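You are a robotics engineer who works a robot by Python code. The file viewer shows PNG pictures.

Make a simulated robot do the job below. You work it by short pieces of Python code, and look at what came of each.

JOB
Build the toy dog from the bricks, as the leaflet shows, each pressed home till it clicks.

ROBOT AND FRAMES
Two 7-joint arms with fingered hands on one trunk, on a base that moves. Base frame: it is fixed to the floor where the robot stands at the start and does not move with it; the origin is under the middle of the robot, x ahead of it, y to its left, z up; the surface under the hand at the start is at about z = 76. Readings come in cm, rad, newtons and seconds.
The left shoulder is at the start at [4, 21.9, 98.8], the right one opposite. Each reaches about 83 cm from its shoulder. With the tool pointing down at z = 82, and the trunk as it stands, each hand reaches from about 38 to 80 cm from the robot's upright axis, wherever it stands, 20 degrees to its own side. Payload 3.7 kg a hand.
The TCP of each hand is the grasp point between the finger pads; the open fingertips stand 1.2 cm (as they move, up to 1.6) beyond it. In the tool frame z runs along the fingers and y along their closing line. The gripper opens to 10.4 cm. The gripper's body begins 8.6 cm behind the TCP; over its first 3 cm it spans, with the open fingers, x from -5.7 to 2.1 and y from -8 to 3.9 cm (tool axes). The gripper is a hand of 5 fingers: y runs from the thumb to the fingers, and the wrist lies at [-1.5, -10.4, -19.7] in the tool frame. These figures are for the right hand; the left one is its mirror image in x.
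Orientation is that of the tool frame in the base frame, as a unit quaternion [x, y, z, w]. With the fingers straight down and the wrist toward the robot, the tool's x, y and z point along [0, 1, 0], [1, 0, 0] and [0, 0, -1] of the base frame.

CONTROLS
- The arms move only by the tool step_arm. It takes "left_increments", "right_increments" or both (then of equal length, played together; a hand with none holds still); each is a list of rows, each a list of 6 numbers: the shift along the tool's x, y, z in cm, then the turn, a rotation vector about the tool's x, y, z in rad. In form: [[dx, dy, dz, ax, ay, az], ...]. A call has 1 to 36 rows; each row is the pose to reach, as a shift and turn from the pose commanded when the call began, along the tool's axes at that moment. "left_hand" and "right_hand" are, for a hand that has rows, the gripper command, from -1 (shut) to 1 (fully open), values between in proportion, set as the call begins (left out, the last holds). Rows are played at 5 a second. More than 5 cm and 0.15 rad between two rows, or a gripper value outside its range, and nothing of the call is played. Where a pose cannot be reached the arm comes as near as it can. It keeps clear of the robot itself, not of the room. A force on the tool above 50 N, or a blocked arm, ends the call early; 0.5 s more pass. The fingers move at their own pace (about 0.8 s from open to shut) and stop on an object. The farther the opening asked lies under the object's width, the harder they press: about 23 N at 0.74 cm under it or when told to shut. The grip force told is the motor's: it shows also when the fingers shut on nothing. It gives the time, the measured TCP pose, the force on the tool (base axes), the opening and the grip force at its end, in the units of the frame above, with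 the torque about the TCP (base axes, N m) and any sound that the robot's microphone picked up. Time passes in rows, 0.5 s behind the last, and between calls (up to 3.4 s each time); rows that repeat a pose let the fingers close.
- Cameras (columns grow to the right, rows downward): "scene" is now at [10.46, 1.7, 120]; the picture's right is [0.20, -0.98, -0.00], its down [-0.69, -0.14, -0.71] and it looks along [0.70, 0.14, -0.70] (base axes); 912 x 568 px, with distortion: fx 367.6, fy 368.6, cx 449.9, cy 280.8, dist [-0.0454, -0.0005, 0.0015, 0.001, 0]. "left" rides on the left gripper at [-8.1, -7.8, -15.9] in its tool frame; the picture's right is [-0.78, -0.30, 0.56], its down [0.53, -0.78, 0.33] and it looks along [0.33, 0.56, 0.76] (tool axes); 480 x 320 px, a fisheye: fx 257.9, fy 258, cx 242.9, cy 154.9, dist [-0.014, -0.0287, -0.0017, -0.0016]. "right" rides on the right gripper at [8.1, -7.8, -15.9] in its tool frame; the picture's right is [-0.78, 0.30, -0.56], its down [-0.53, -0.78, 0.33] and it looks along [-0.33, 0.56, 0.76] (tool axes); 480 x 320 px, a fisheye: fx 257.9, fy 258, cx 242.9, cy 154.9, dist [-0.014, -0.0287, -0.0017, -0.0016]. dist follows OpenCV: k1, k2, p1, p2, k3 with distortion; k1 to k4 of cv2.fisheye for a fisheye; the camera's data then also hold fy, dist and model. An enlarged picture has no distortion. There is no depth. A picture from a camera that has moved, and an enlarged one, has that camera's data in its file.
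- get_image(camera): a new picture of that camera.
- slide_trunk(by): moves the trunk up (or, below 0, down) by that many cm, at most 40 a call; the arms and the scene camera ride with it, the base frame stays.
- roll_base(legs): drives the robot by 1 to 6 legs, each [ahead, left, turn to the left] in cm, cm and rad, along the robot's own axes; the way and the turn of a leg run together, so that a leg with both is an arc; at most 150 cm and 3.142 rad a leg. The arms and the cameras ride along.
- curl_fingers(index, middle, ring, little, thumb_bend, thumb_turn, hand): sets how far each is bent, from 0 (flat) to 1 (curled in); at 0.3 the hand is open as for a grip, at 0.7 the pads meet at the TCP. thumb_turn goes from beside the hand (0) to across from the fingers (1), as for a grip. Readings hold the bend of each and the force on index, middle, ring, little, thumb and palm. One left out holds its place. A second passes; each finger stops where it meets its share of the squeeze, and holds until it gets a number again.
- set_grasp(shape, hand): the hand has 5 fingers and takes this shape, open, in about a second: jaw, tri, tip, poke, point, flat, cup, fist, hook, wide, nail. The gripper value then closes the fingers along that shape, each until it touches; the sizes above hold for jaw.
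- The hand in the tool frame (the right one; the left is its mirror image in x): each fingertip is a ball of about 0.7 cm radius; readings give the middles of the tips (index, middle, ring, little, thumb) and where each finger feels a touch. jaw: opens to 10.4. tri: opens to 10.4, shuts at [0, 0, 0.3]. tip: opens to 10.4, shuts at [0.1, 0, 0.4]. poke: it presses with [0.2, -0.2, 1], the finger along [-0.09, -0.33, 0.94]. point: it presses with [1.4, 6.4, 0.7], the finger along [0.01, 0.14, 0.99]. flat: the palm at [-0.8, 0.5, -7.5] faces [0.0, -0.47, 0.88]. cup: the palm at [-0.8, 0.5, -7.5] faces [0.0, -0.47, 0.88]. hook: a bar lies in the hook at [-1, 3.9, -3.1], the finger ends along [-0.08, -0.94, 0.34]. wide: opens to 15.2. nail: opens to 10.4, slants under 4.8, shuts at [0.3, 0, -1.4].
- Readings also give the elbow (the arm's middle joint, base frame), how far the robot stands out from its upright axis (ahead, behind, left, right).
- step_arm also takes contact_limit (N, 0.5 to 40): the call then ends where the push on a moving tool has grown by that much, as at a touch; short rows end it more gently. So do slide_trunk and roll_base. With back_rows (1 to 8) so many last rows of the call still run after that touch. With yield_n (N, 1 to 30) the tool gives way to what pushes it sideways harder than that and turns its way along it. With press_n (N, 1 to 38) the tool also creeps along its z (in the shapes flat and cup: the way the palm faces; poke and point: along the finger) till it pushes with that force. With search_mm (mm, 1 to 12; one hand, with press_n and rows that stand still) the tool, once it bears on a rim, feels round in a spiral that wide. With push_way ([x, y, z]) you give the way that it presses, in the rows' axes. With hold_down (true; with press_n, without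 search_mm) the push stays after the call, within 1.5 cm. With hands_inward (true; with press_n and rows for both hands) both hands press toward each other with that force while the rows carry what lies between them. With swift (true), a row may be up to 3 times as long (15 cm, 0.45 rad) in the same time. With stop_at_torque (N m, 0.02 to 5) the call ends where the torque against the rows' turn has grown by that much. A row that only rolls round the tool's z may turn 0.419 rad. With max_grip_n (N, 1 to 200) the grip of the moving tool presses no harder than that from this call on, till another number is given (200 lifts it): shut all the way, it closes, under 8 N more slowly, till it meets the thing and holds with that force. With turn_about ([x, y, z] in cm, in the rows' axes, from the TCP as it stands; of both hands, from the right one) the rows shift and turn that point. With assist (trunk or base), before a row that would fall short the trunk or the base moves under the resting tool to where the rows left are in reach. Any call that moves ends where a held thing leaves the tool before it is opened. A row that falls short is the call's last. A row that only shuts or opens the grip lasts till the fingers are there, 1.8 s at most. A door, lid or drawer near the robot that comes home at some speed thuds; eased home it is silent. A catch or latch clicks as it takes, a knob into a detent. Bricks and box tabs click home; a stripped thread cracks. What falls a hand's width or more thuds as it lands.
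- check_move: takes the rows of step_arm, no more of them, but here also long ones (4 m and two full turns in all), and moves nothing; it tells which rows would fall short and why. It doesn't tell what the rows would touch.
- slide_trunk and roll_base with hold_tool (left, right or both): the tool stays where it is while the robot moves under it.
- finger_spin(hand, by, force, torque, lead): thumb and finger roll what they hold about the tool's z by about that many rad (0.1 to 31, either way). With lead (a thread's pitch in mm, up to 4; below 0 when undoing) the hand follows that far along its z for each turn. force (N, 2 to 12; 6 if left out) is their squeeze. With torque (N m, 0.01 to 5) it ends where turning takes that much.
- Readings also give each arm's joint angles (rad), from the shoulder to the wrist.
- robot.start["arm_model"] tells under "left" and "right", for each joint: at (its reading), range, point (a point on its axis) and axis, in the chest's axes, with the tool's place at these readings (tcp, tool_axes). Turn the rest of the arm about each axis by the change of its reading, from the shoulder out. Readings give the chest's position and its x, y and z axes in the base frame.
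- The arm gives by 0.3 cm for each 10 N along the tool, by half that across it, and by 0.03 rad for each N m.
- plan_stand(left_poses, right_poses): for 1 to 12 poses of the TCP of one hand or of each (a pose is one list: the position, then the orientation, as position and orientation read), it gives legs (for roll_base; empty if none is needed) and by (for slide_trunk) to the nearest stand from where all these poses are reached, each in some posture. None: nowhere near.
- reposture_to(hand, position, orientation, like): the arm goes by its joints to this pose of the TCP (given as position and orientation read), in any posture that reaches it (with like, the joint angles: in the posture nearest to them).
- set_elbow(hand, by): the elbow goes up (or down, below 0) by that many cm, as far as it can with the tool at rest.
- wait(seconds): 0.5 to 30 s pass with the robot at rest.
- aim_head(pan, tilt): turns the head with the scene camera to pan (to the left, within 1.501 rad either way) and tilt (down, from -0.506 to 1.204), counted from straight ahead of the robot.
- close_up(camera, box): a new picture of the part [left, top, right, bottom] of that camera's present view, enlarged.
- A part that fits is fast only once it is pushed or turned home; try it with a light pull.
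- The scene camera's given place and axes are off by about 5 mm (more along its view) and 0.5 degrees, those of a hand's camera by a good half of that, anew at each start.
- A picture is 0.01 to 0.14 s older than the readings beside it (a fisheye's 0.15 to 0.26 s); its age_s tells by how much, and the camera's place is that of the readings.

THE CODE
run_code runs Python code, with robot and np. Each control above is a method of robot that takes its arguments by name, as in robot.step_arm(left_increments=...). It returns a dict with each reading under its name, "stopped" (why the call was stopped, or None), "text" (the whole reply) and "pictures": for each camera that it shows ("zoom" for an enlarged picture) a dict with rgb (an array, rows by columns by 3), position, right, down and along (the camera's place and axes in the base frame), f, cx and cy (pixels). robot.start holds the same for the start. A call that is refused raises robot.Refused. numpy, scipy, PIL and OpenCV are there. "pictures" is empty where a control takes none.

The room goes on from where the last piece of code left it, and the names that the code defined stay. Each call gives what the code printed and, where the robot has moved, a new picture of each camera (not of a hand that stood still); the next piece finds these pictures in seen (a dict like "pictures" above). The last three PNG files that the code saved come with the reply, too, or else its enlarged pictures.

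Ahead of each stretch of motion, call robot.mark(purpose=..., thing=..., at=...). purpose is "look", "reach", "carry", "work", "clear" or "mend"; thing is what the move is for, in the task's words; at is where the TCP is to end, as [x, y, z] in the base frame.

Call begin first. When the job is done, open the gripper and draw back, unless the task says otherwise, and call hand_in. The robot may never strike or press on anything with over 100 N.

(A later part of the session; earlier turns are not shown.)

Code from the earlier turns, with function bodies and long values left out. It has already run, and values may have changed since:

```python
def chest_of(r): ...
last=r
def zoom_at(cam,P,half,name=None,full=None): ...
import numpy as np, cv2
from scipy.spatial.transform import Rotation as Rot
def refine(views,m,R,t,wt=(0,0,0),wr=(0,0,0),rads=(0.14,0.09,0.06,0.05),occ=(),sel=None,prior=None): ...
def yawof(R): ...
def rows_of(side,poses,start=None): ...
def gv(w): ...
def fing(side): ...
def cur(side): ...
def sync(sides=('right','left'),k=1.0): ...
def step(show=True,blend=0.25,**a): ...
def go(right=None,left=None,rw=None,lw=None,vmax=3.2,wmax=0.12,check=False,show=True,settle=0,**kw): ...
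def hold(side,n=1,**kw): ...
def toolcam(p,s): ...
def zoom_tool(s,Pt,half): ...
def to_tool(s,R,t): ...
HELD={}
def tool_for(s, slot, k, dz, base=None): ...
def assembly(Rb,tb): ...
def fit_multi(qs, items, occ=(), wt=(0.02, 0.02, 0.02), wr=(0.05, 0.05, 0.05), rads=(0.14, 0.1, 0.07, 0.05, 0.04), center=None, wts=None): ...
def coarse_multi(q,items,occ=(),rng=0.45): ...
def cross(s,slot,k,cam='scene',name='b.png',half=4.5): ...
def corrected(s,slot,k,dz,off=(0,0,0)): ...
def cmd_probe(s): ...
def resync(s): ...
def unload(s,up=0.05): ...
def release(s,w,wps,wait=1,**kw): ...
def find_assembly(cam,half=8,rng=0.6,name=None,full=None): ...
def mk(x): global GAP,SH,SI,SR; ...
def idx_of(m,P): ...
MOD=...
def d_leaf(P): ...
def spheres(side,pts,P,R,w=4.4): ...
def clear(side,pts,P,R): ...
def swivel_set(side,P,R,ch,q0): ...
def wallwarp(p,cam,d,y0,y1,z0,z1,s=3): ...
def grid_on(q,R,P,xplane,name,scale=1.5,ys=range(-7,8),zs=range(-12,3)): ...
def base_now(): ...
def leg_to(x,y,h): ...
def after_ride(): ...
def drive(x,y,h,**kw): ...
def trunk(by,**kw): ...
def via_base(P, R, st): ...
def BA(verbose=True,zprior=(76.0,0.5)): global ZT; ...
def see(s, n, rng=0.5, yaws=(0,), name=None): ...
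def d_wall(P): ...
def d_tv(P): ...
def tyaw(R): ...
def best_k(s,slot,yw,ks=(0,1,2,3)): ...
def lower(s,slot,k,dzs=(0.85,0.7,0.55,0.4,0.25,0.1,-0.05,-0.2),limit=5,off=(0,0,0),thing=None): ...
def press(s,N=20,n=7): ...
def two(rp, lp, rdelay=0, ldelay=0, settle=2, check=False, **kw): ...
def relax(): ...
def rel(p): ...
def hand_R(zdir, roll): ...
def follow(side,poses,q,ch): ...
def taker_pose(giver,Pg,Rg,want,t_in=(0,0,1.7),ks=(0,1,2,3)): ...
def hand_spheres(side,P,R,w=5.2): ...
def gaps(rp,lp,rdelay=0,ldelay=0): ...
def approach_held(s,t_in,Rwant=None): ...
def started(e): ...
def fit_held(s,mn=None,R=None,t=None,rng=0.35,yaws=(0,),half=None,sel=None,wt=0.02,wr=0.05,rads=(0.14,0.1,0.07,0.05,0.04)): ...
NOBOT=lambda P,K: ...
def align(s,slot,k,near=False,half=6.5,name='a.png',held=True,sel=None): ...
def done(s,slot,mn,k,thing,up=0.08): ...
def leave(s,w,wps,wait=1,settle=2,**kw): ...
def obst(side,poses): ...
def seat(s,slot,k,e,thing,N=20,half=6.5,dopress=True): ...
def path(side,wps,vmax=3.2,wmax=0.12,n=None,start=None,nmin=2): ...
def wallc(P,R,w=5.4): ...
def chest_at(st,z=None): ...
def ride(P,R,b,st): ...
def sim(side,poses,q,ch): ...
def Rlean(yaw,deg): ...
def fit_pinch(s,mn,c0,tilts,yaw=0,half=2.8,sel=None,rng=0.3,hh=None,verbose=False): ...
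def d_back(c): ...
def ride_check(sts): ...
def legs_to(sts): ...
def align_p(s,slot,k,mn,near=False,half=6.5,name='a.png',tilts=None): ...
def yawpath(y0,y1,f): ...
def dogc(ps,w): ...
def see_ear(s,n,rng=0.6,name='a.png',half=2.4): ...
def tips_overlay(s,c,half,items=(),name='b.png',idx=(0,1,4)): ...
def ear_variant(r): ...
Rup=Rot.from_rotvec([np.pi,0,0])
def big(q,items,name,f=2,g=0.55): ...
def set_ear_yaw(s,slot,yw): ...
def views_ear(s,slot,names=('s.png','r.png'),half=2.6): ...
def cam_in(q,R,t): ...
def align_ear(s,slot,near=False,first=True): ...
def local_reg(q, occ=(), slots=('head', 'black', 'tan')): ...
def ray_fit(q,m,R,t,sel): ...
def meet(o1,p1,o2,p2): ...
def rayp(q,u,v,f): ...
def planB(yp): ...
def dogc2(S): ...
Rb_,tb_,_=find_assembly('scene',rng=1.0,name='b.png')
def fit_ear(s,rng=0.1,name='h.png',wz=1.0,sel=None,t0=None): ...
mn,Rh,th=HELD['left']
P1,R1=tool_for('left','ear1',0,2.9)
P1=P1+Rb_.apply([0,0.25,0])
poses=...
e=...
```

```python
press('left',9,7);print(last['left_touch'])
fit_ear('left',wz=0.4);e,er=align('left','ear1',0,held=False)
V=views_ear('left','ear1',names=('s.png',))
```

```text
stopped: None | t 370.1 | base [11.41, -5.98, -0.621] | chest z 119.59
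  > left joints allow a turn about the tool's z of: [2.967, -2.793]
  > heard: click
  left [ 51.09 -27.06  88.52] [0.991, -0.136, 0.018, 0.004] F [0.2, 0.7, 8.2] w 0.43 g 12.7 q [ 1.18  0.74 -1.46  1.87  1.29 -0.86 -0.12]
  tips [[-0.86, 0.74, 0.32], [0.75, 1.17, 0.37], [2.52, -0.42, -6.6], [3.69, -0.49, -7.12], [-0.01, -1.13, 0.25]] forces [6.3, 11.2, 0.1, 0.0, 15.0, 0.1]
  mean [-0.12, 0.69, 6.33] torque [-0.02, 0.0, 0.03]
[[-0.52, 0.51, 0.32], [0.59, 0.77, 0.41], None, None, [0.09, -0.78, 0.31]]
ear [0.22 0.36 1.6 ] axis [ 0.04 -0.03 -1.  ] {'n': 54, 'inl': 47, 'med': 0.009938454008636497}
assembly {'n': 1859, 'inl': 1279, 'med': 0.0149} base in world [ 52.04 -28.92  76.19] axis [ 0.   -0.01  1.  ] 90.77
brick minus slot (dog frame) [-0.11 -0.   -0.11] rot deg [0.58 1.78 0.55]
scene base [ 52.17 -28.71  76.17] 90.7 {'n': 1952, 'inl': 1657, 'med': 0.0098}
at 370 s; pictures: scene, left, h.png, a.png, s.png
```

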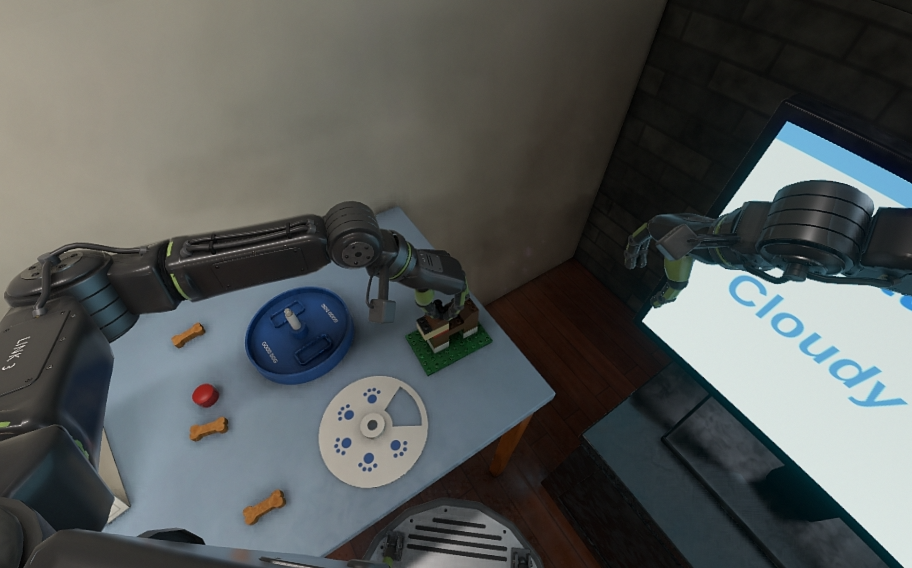

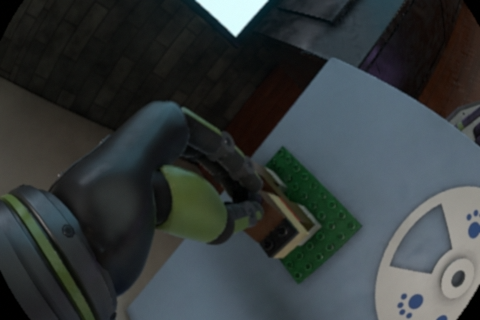

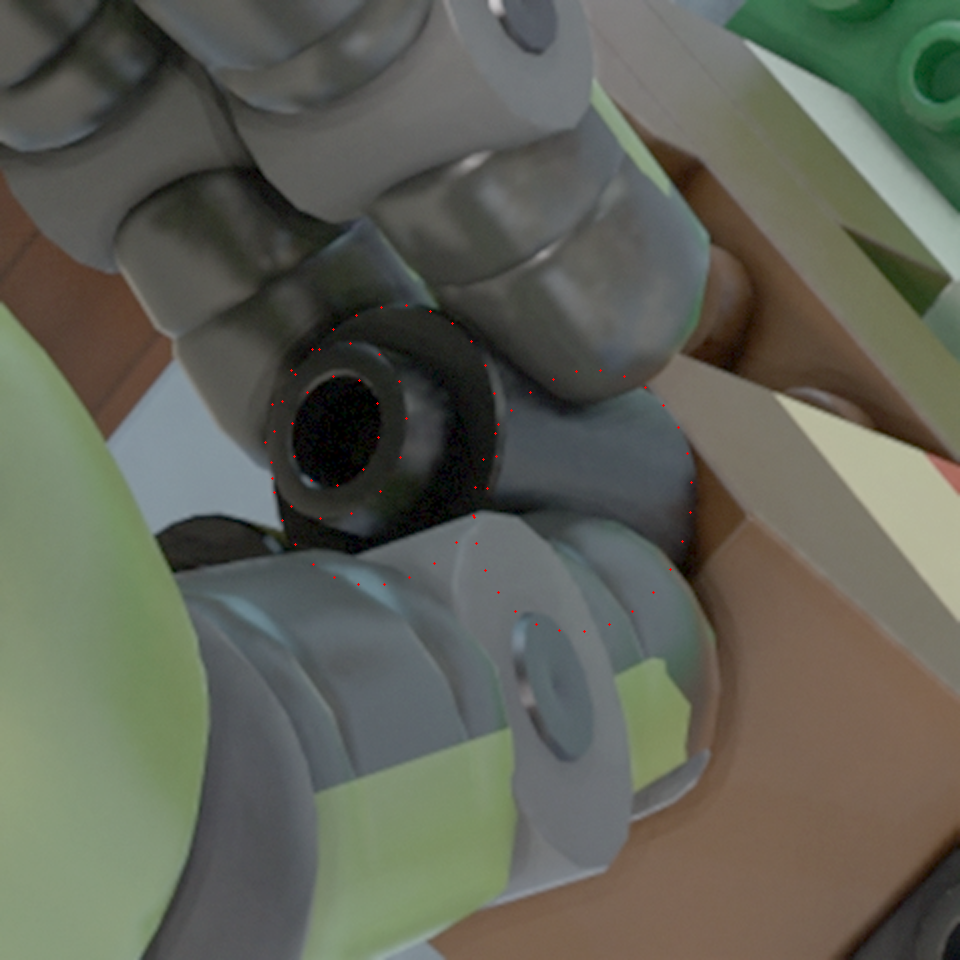

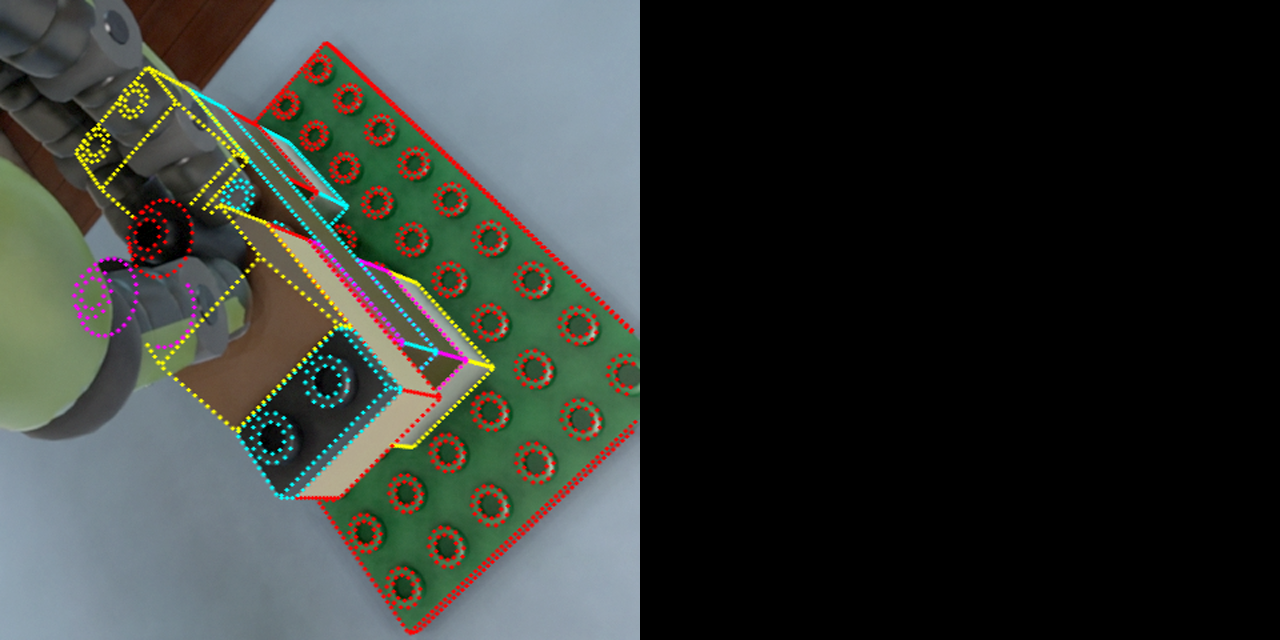

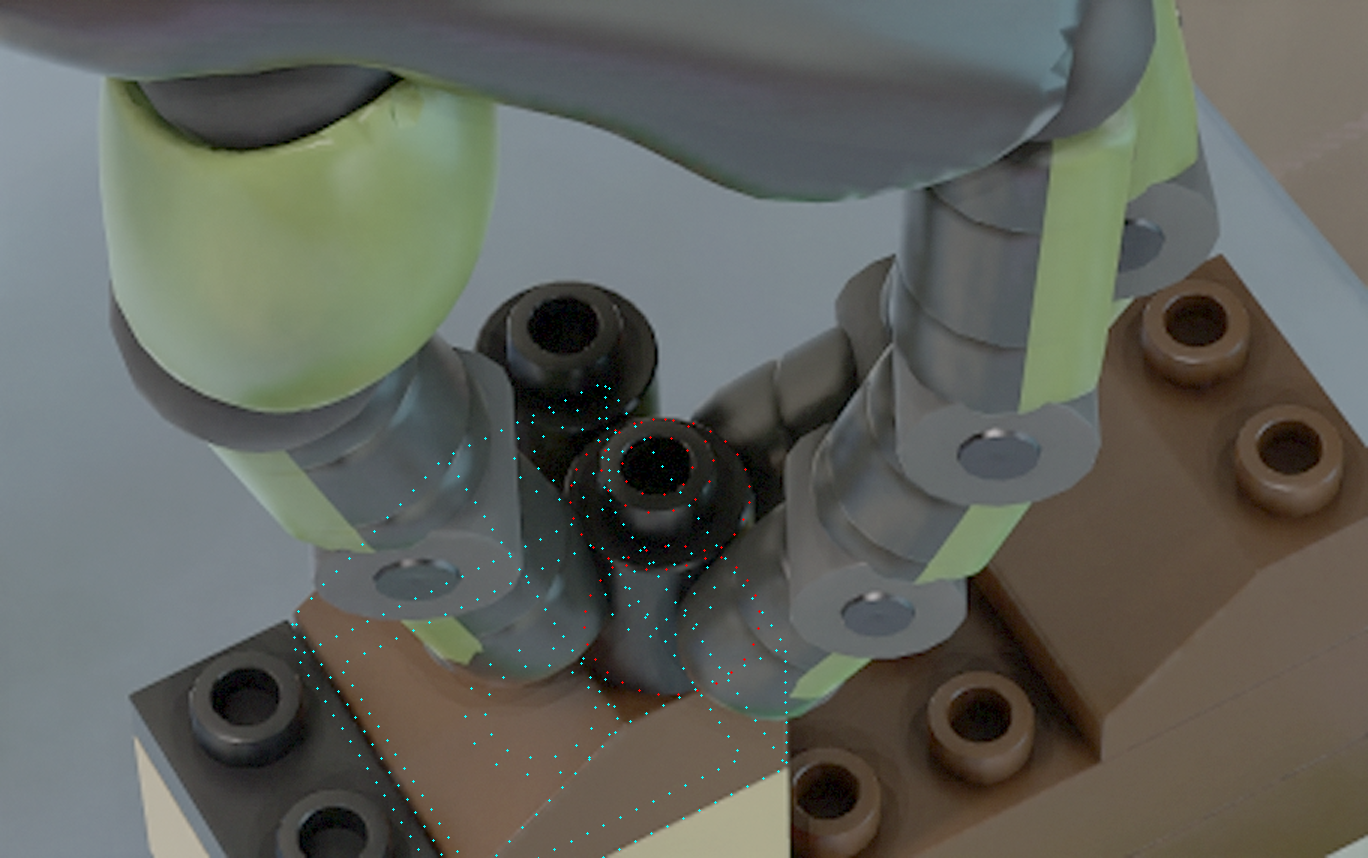

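```python
done('left','ear1','ear',0,'black round brick (second ear)')
P0,R0=cur('left');Pe=np.array([50,-7,100.])
robot.mark(purpose='clear',thing='toy dog',at=Pe.tolist())
wps=[(P0+[0,0,2.8],R0),(P0+[-0.5,5,7.5],R0),(Pe,R0)]
print(sim('left',path('left',wps),np.array(last['left_joint angles']),chest_of(last)))
leave('left',4.5,wps,wait=2,settle=1,vmax=2.4)
Rb_,tb_,q=find_assembly('scene',half=9.5,name='a.png')
z=zoom_at('scene',tb_+[0,0,6.5],8.5);big(z,[],'b.png',f=1.5,g=0.65)
z=zoom_at('right',tb_+[0,0,6.5],8.5);big(z,[],'c.png',f=2,g=0.65)
```

```text
stopped: None | t 371.0 | base [11.41, -5.99, -0.621] | chest z 119.59
  > left joints allow a turn about the tool's z of: [2.967, -2.793]
  left [ 51.17 -26.88  88.48] [0.991, -0.135, 0.018, 0.001] F [-0.4, -1.3, -0.9] w 0.43 g 8.1 q [ 1.19  0.74 -1.45  1.88  1.29 -0.87 -0.12]
(array([ 1.3 ,  1.48, -1.29,  2.37,  1.77, -0.98, -0.41]), {'spindle': 19.3, 'leaf': 13.4, 'wall': 27.0, 'tv': 35.4, 'margin': 0.15, 'err': 0.0, 'dq': np.float64(0.11)}, array([ 50.,  32., 119.]))
stopped: None | t 375.2 | base [11.41, -5.98, -0.621] | chest z 119.6
  > left joints allow a turn about the tool's z of: [3.316, -0.349]
  left [ 50.03  -6.95 100.12] [0.991, -0.135, 0.018, 0.002] F [0.4, 0.4, 0.1] w 4.53 g 0.1 q [ 1.26  1.48 -1.23  2.37  1.77 -0.99 -0.4 ]
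scene base [ 52.16 -28.72  76.22] 91.61 {'n': 2183, 'inl': 1765, 'med': 0.0115}
at 375 s; pictures: scene, left, a.png, b.png, c.png
```

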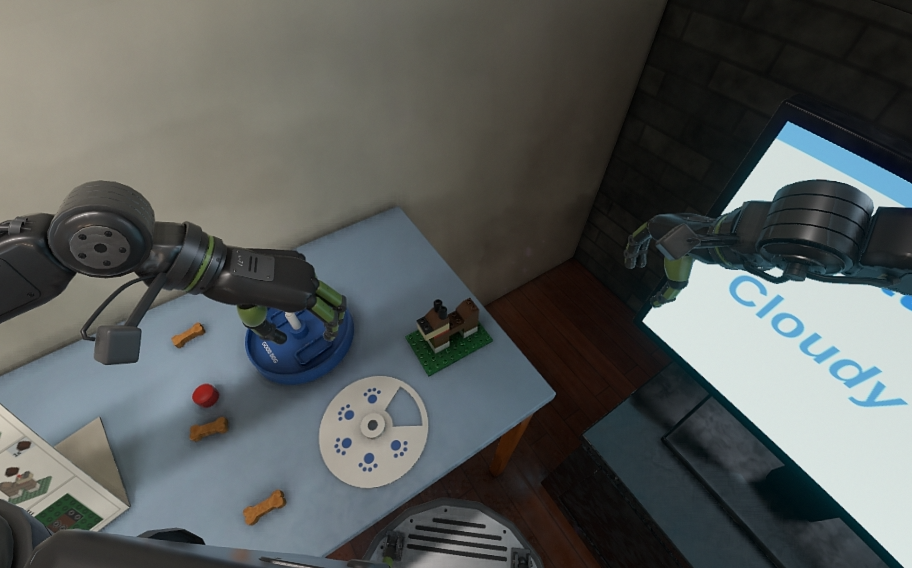

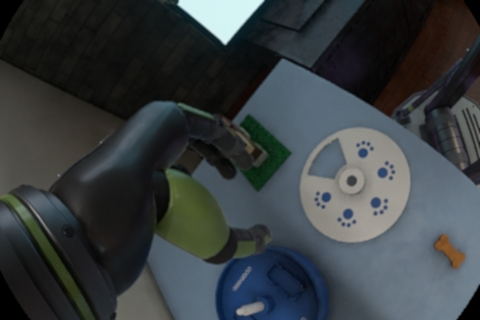

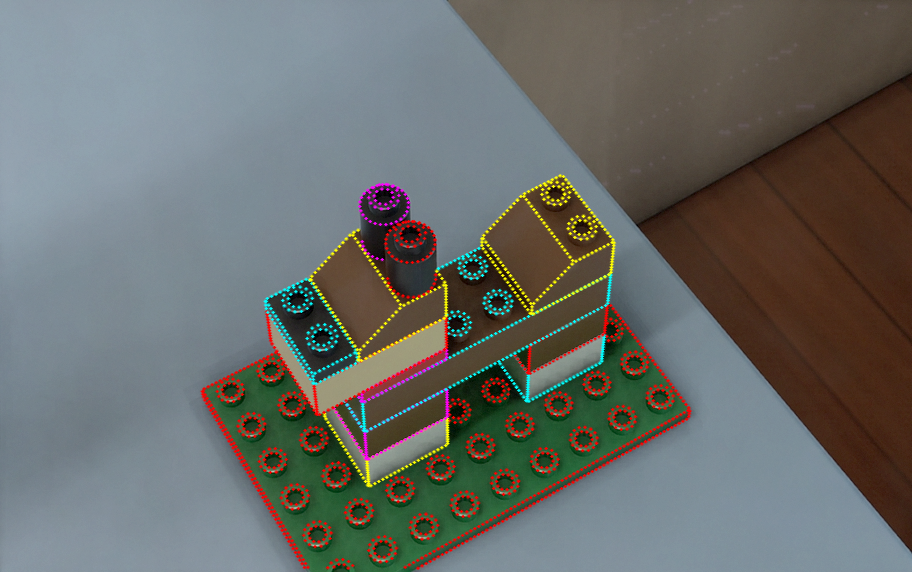

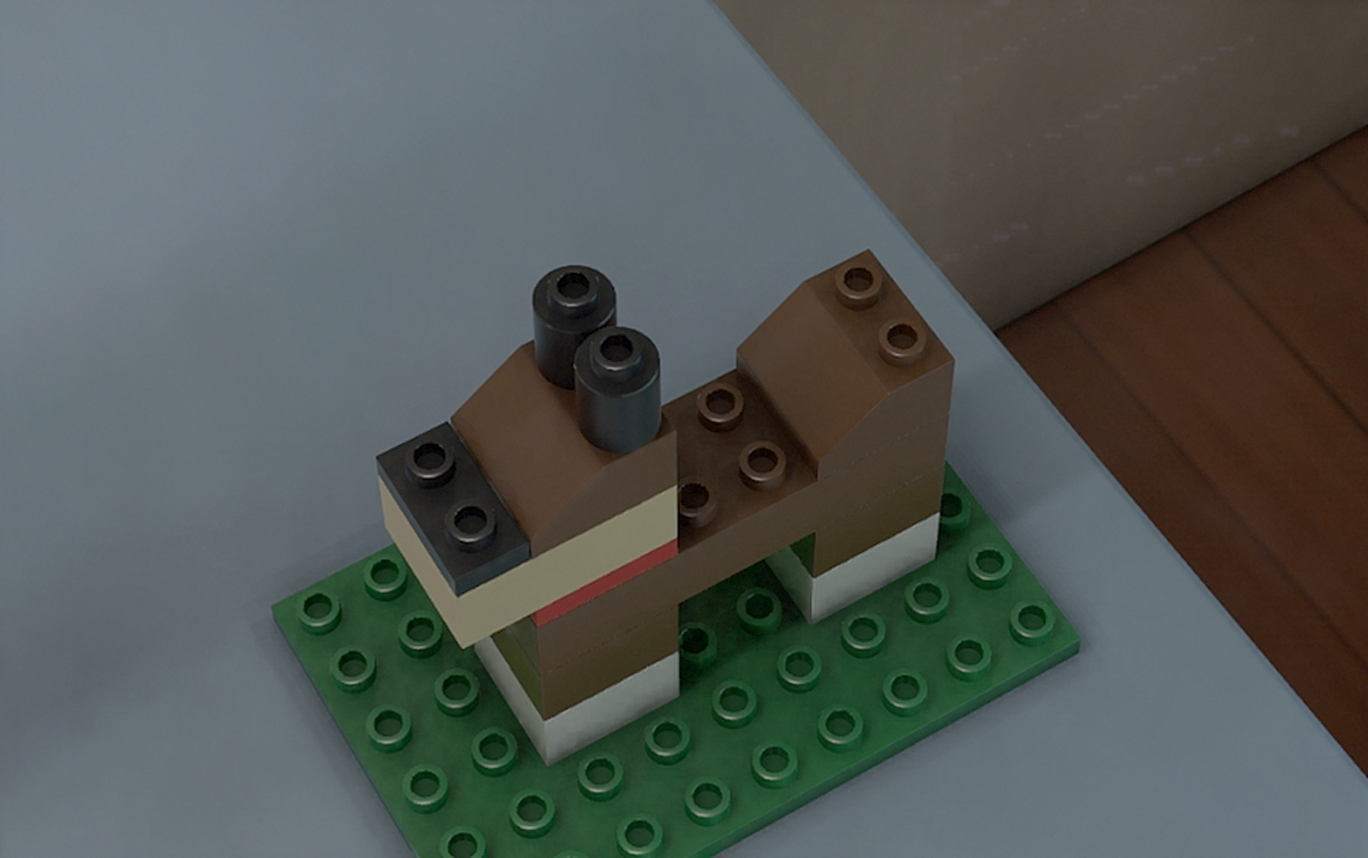

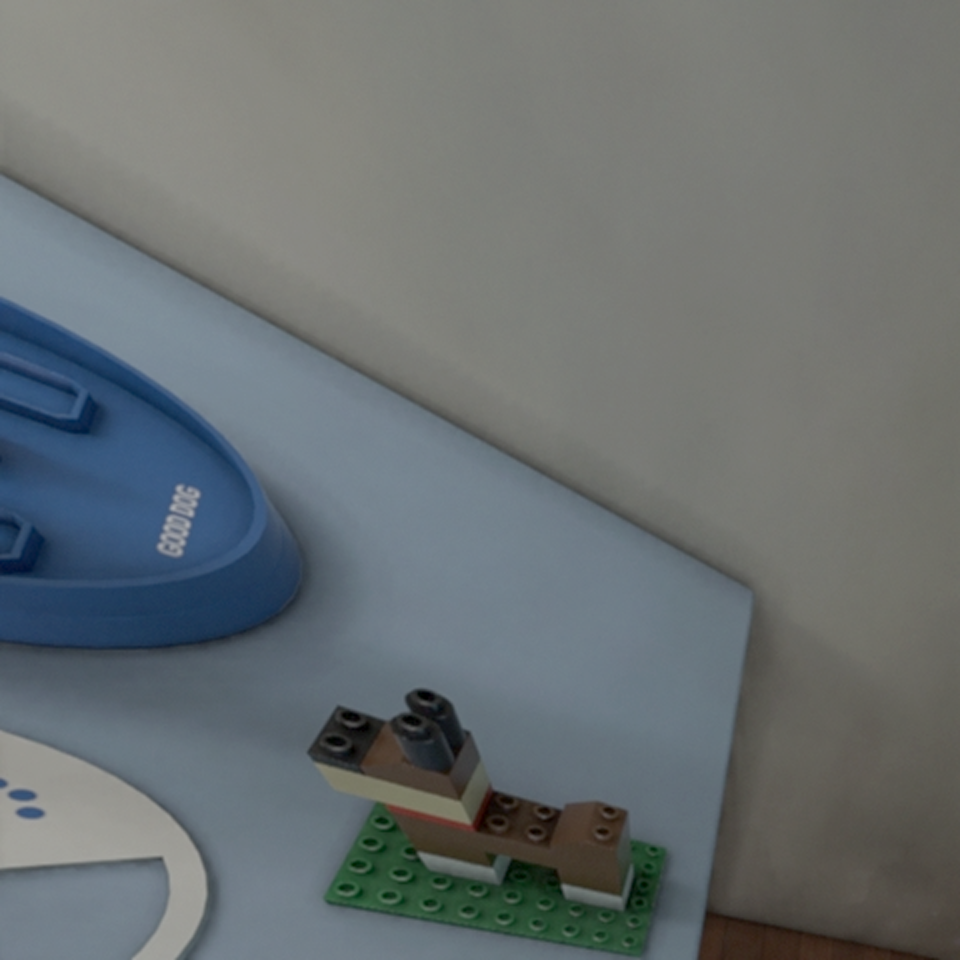

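Request:
hand_in()

```text
Handed in.
```

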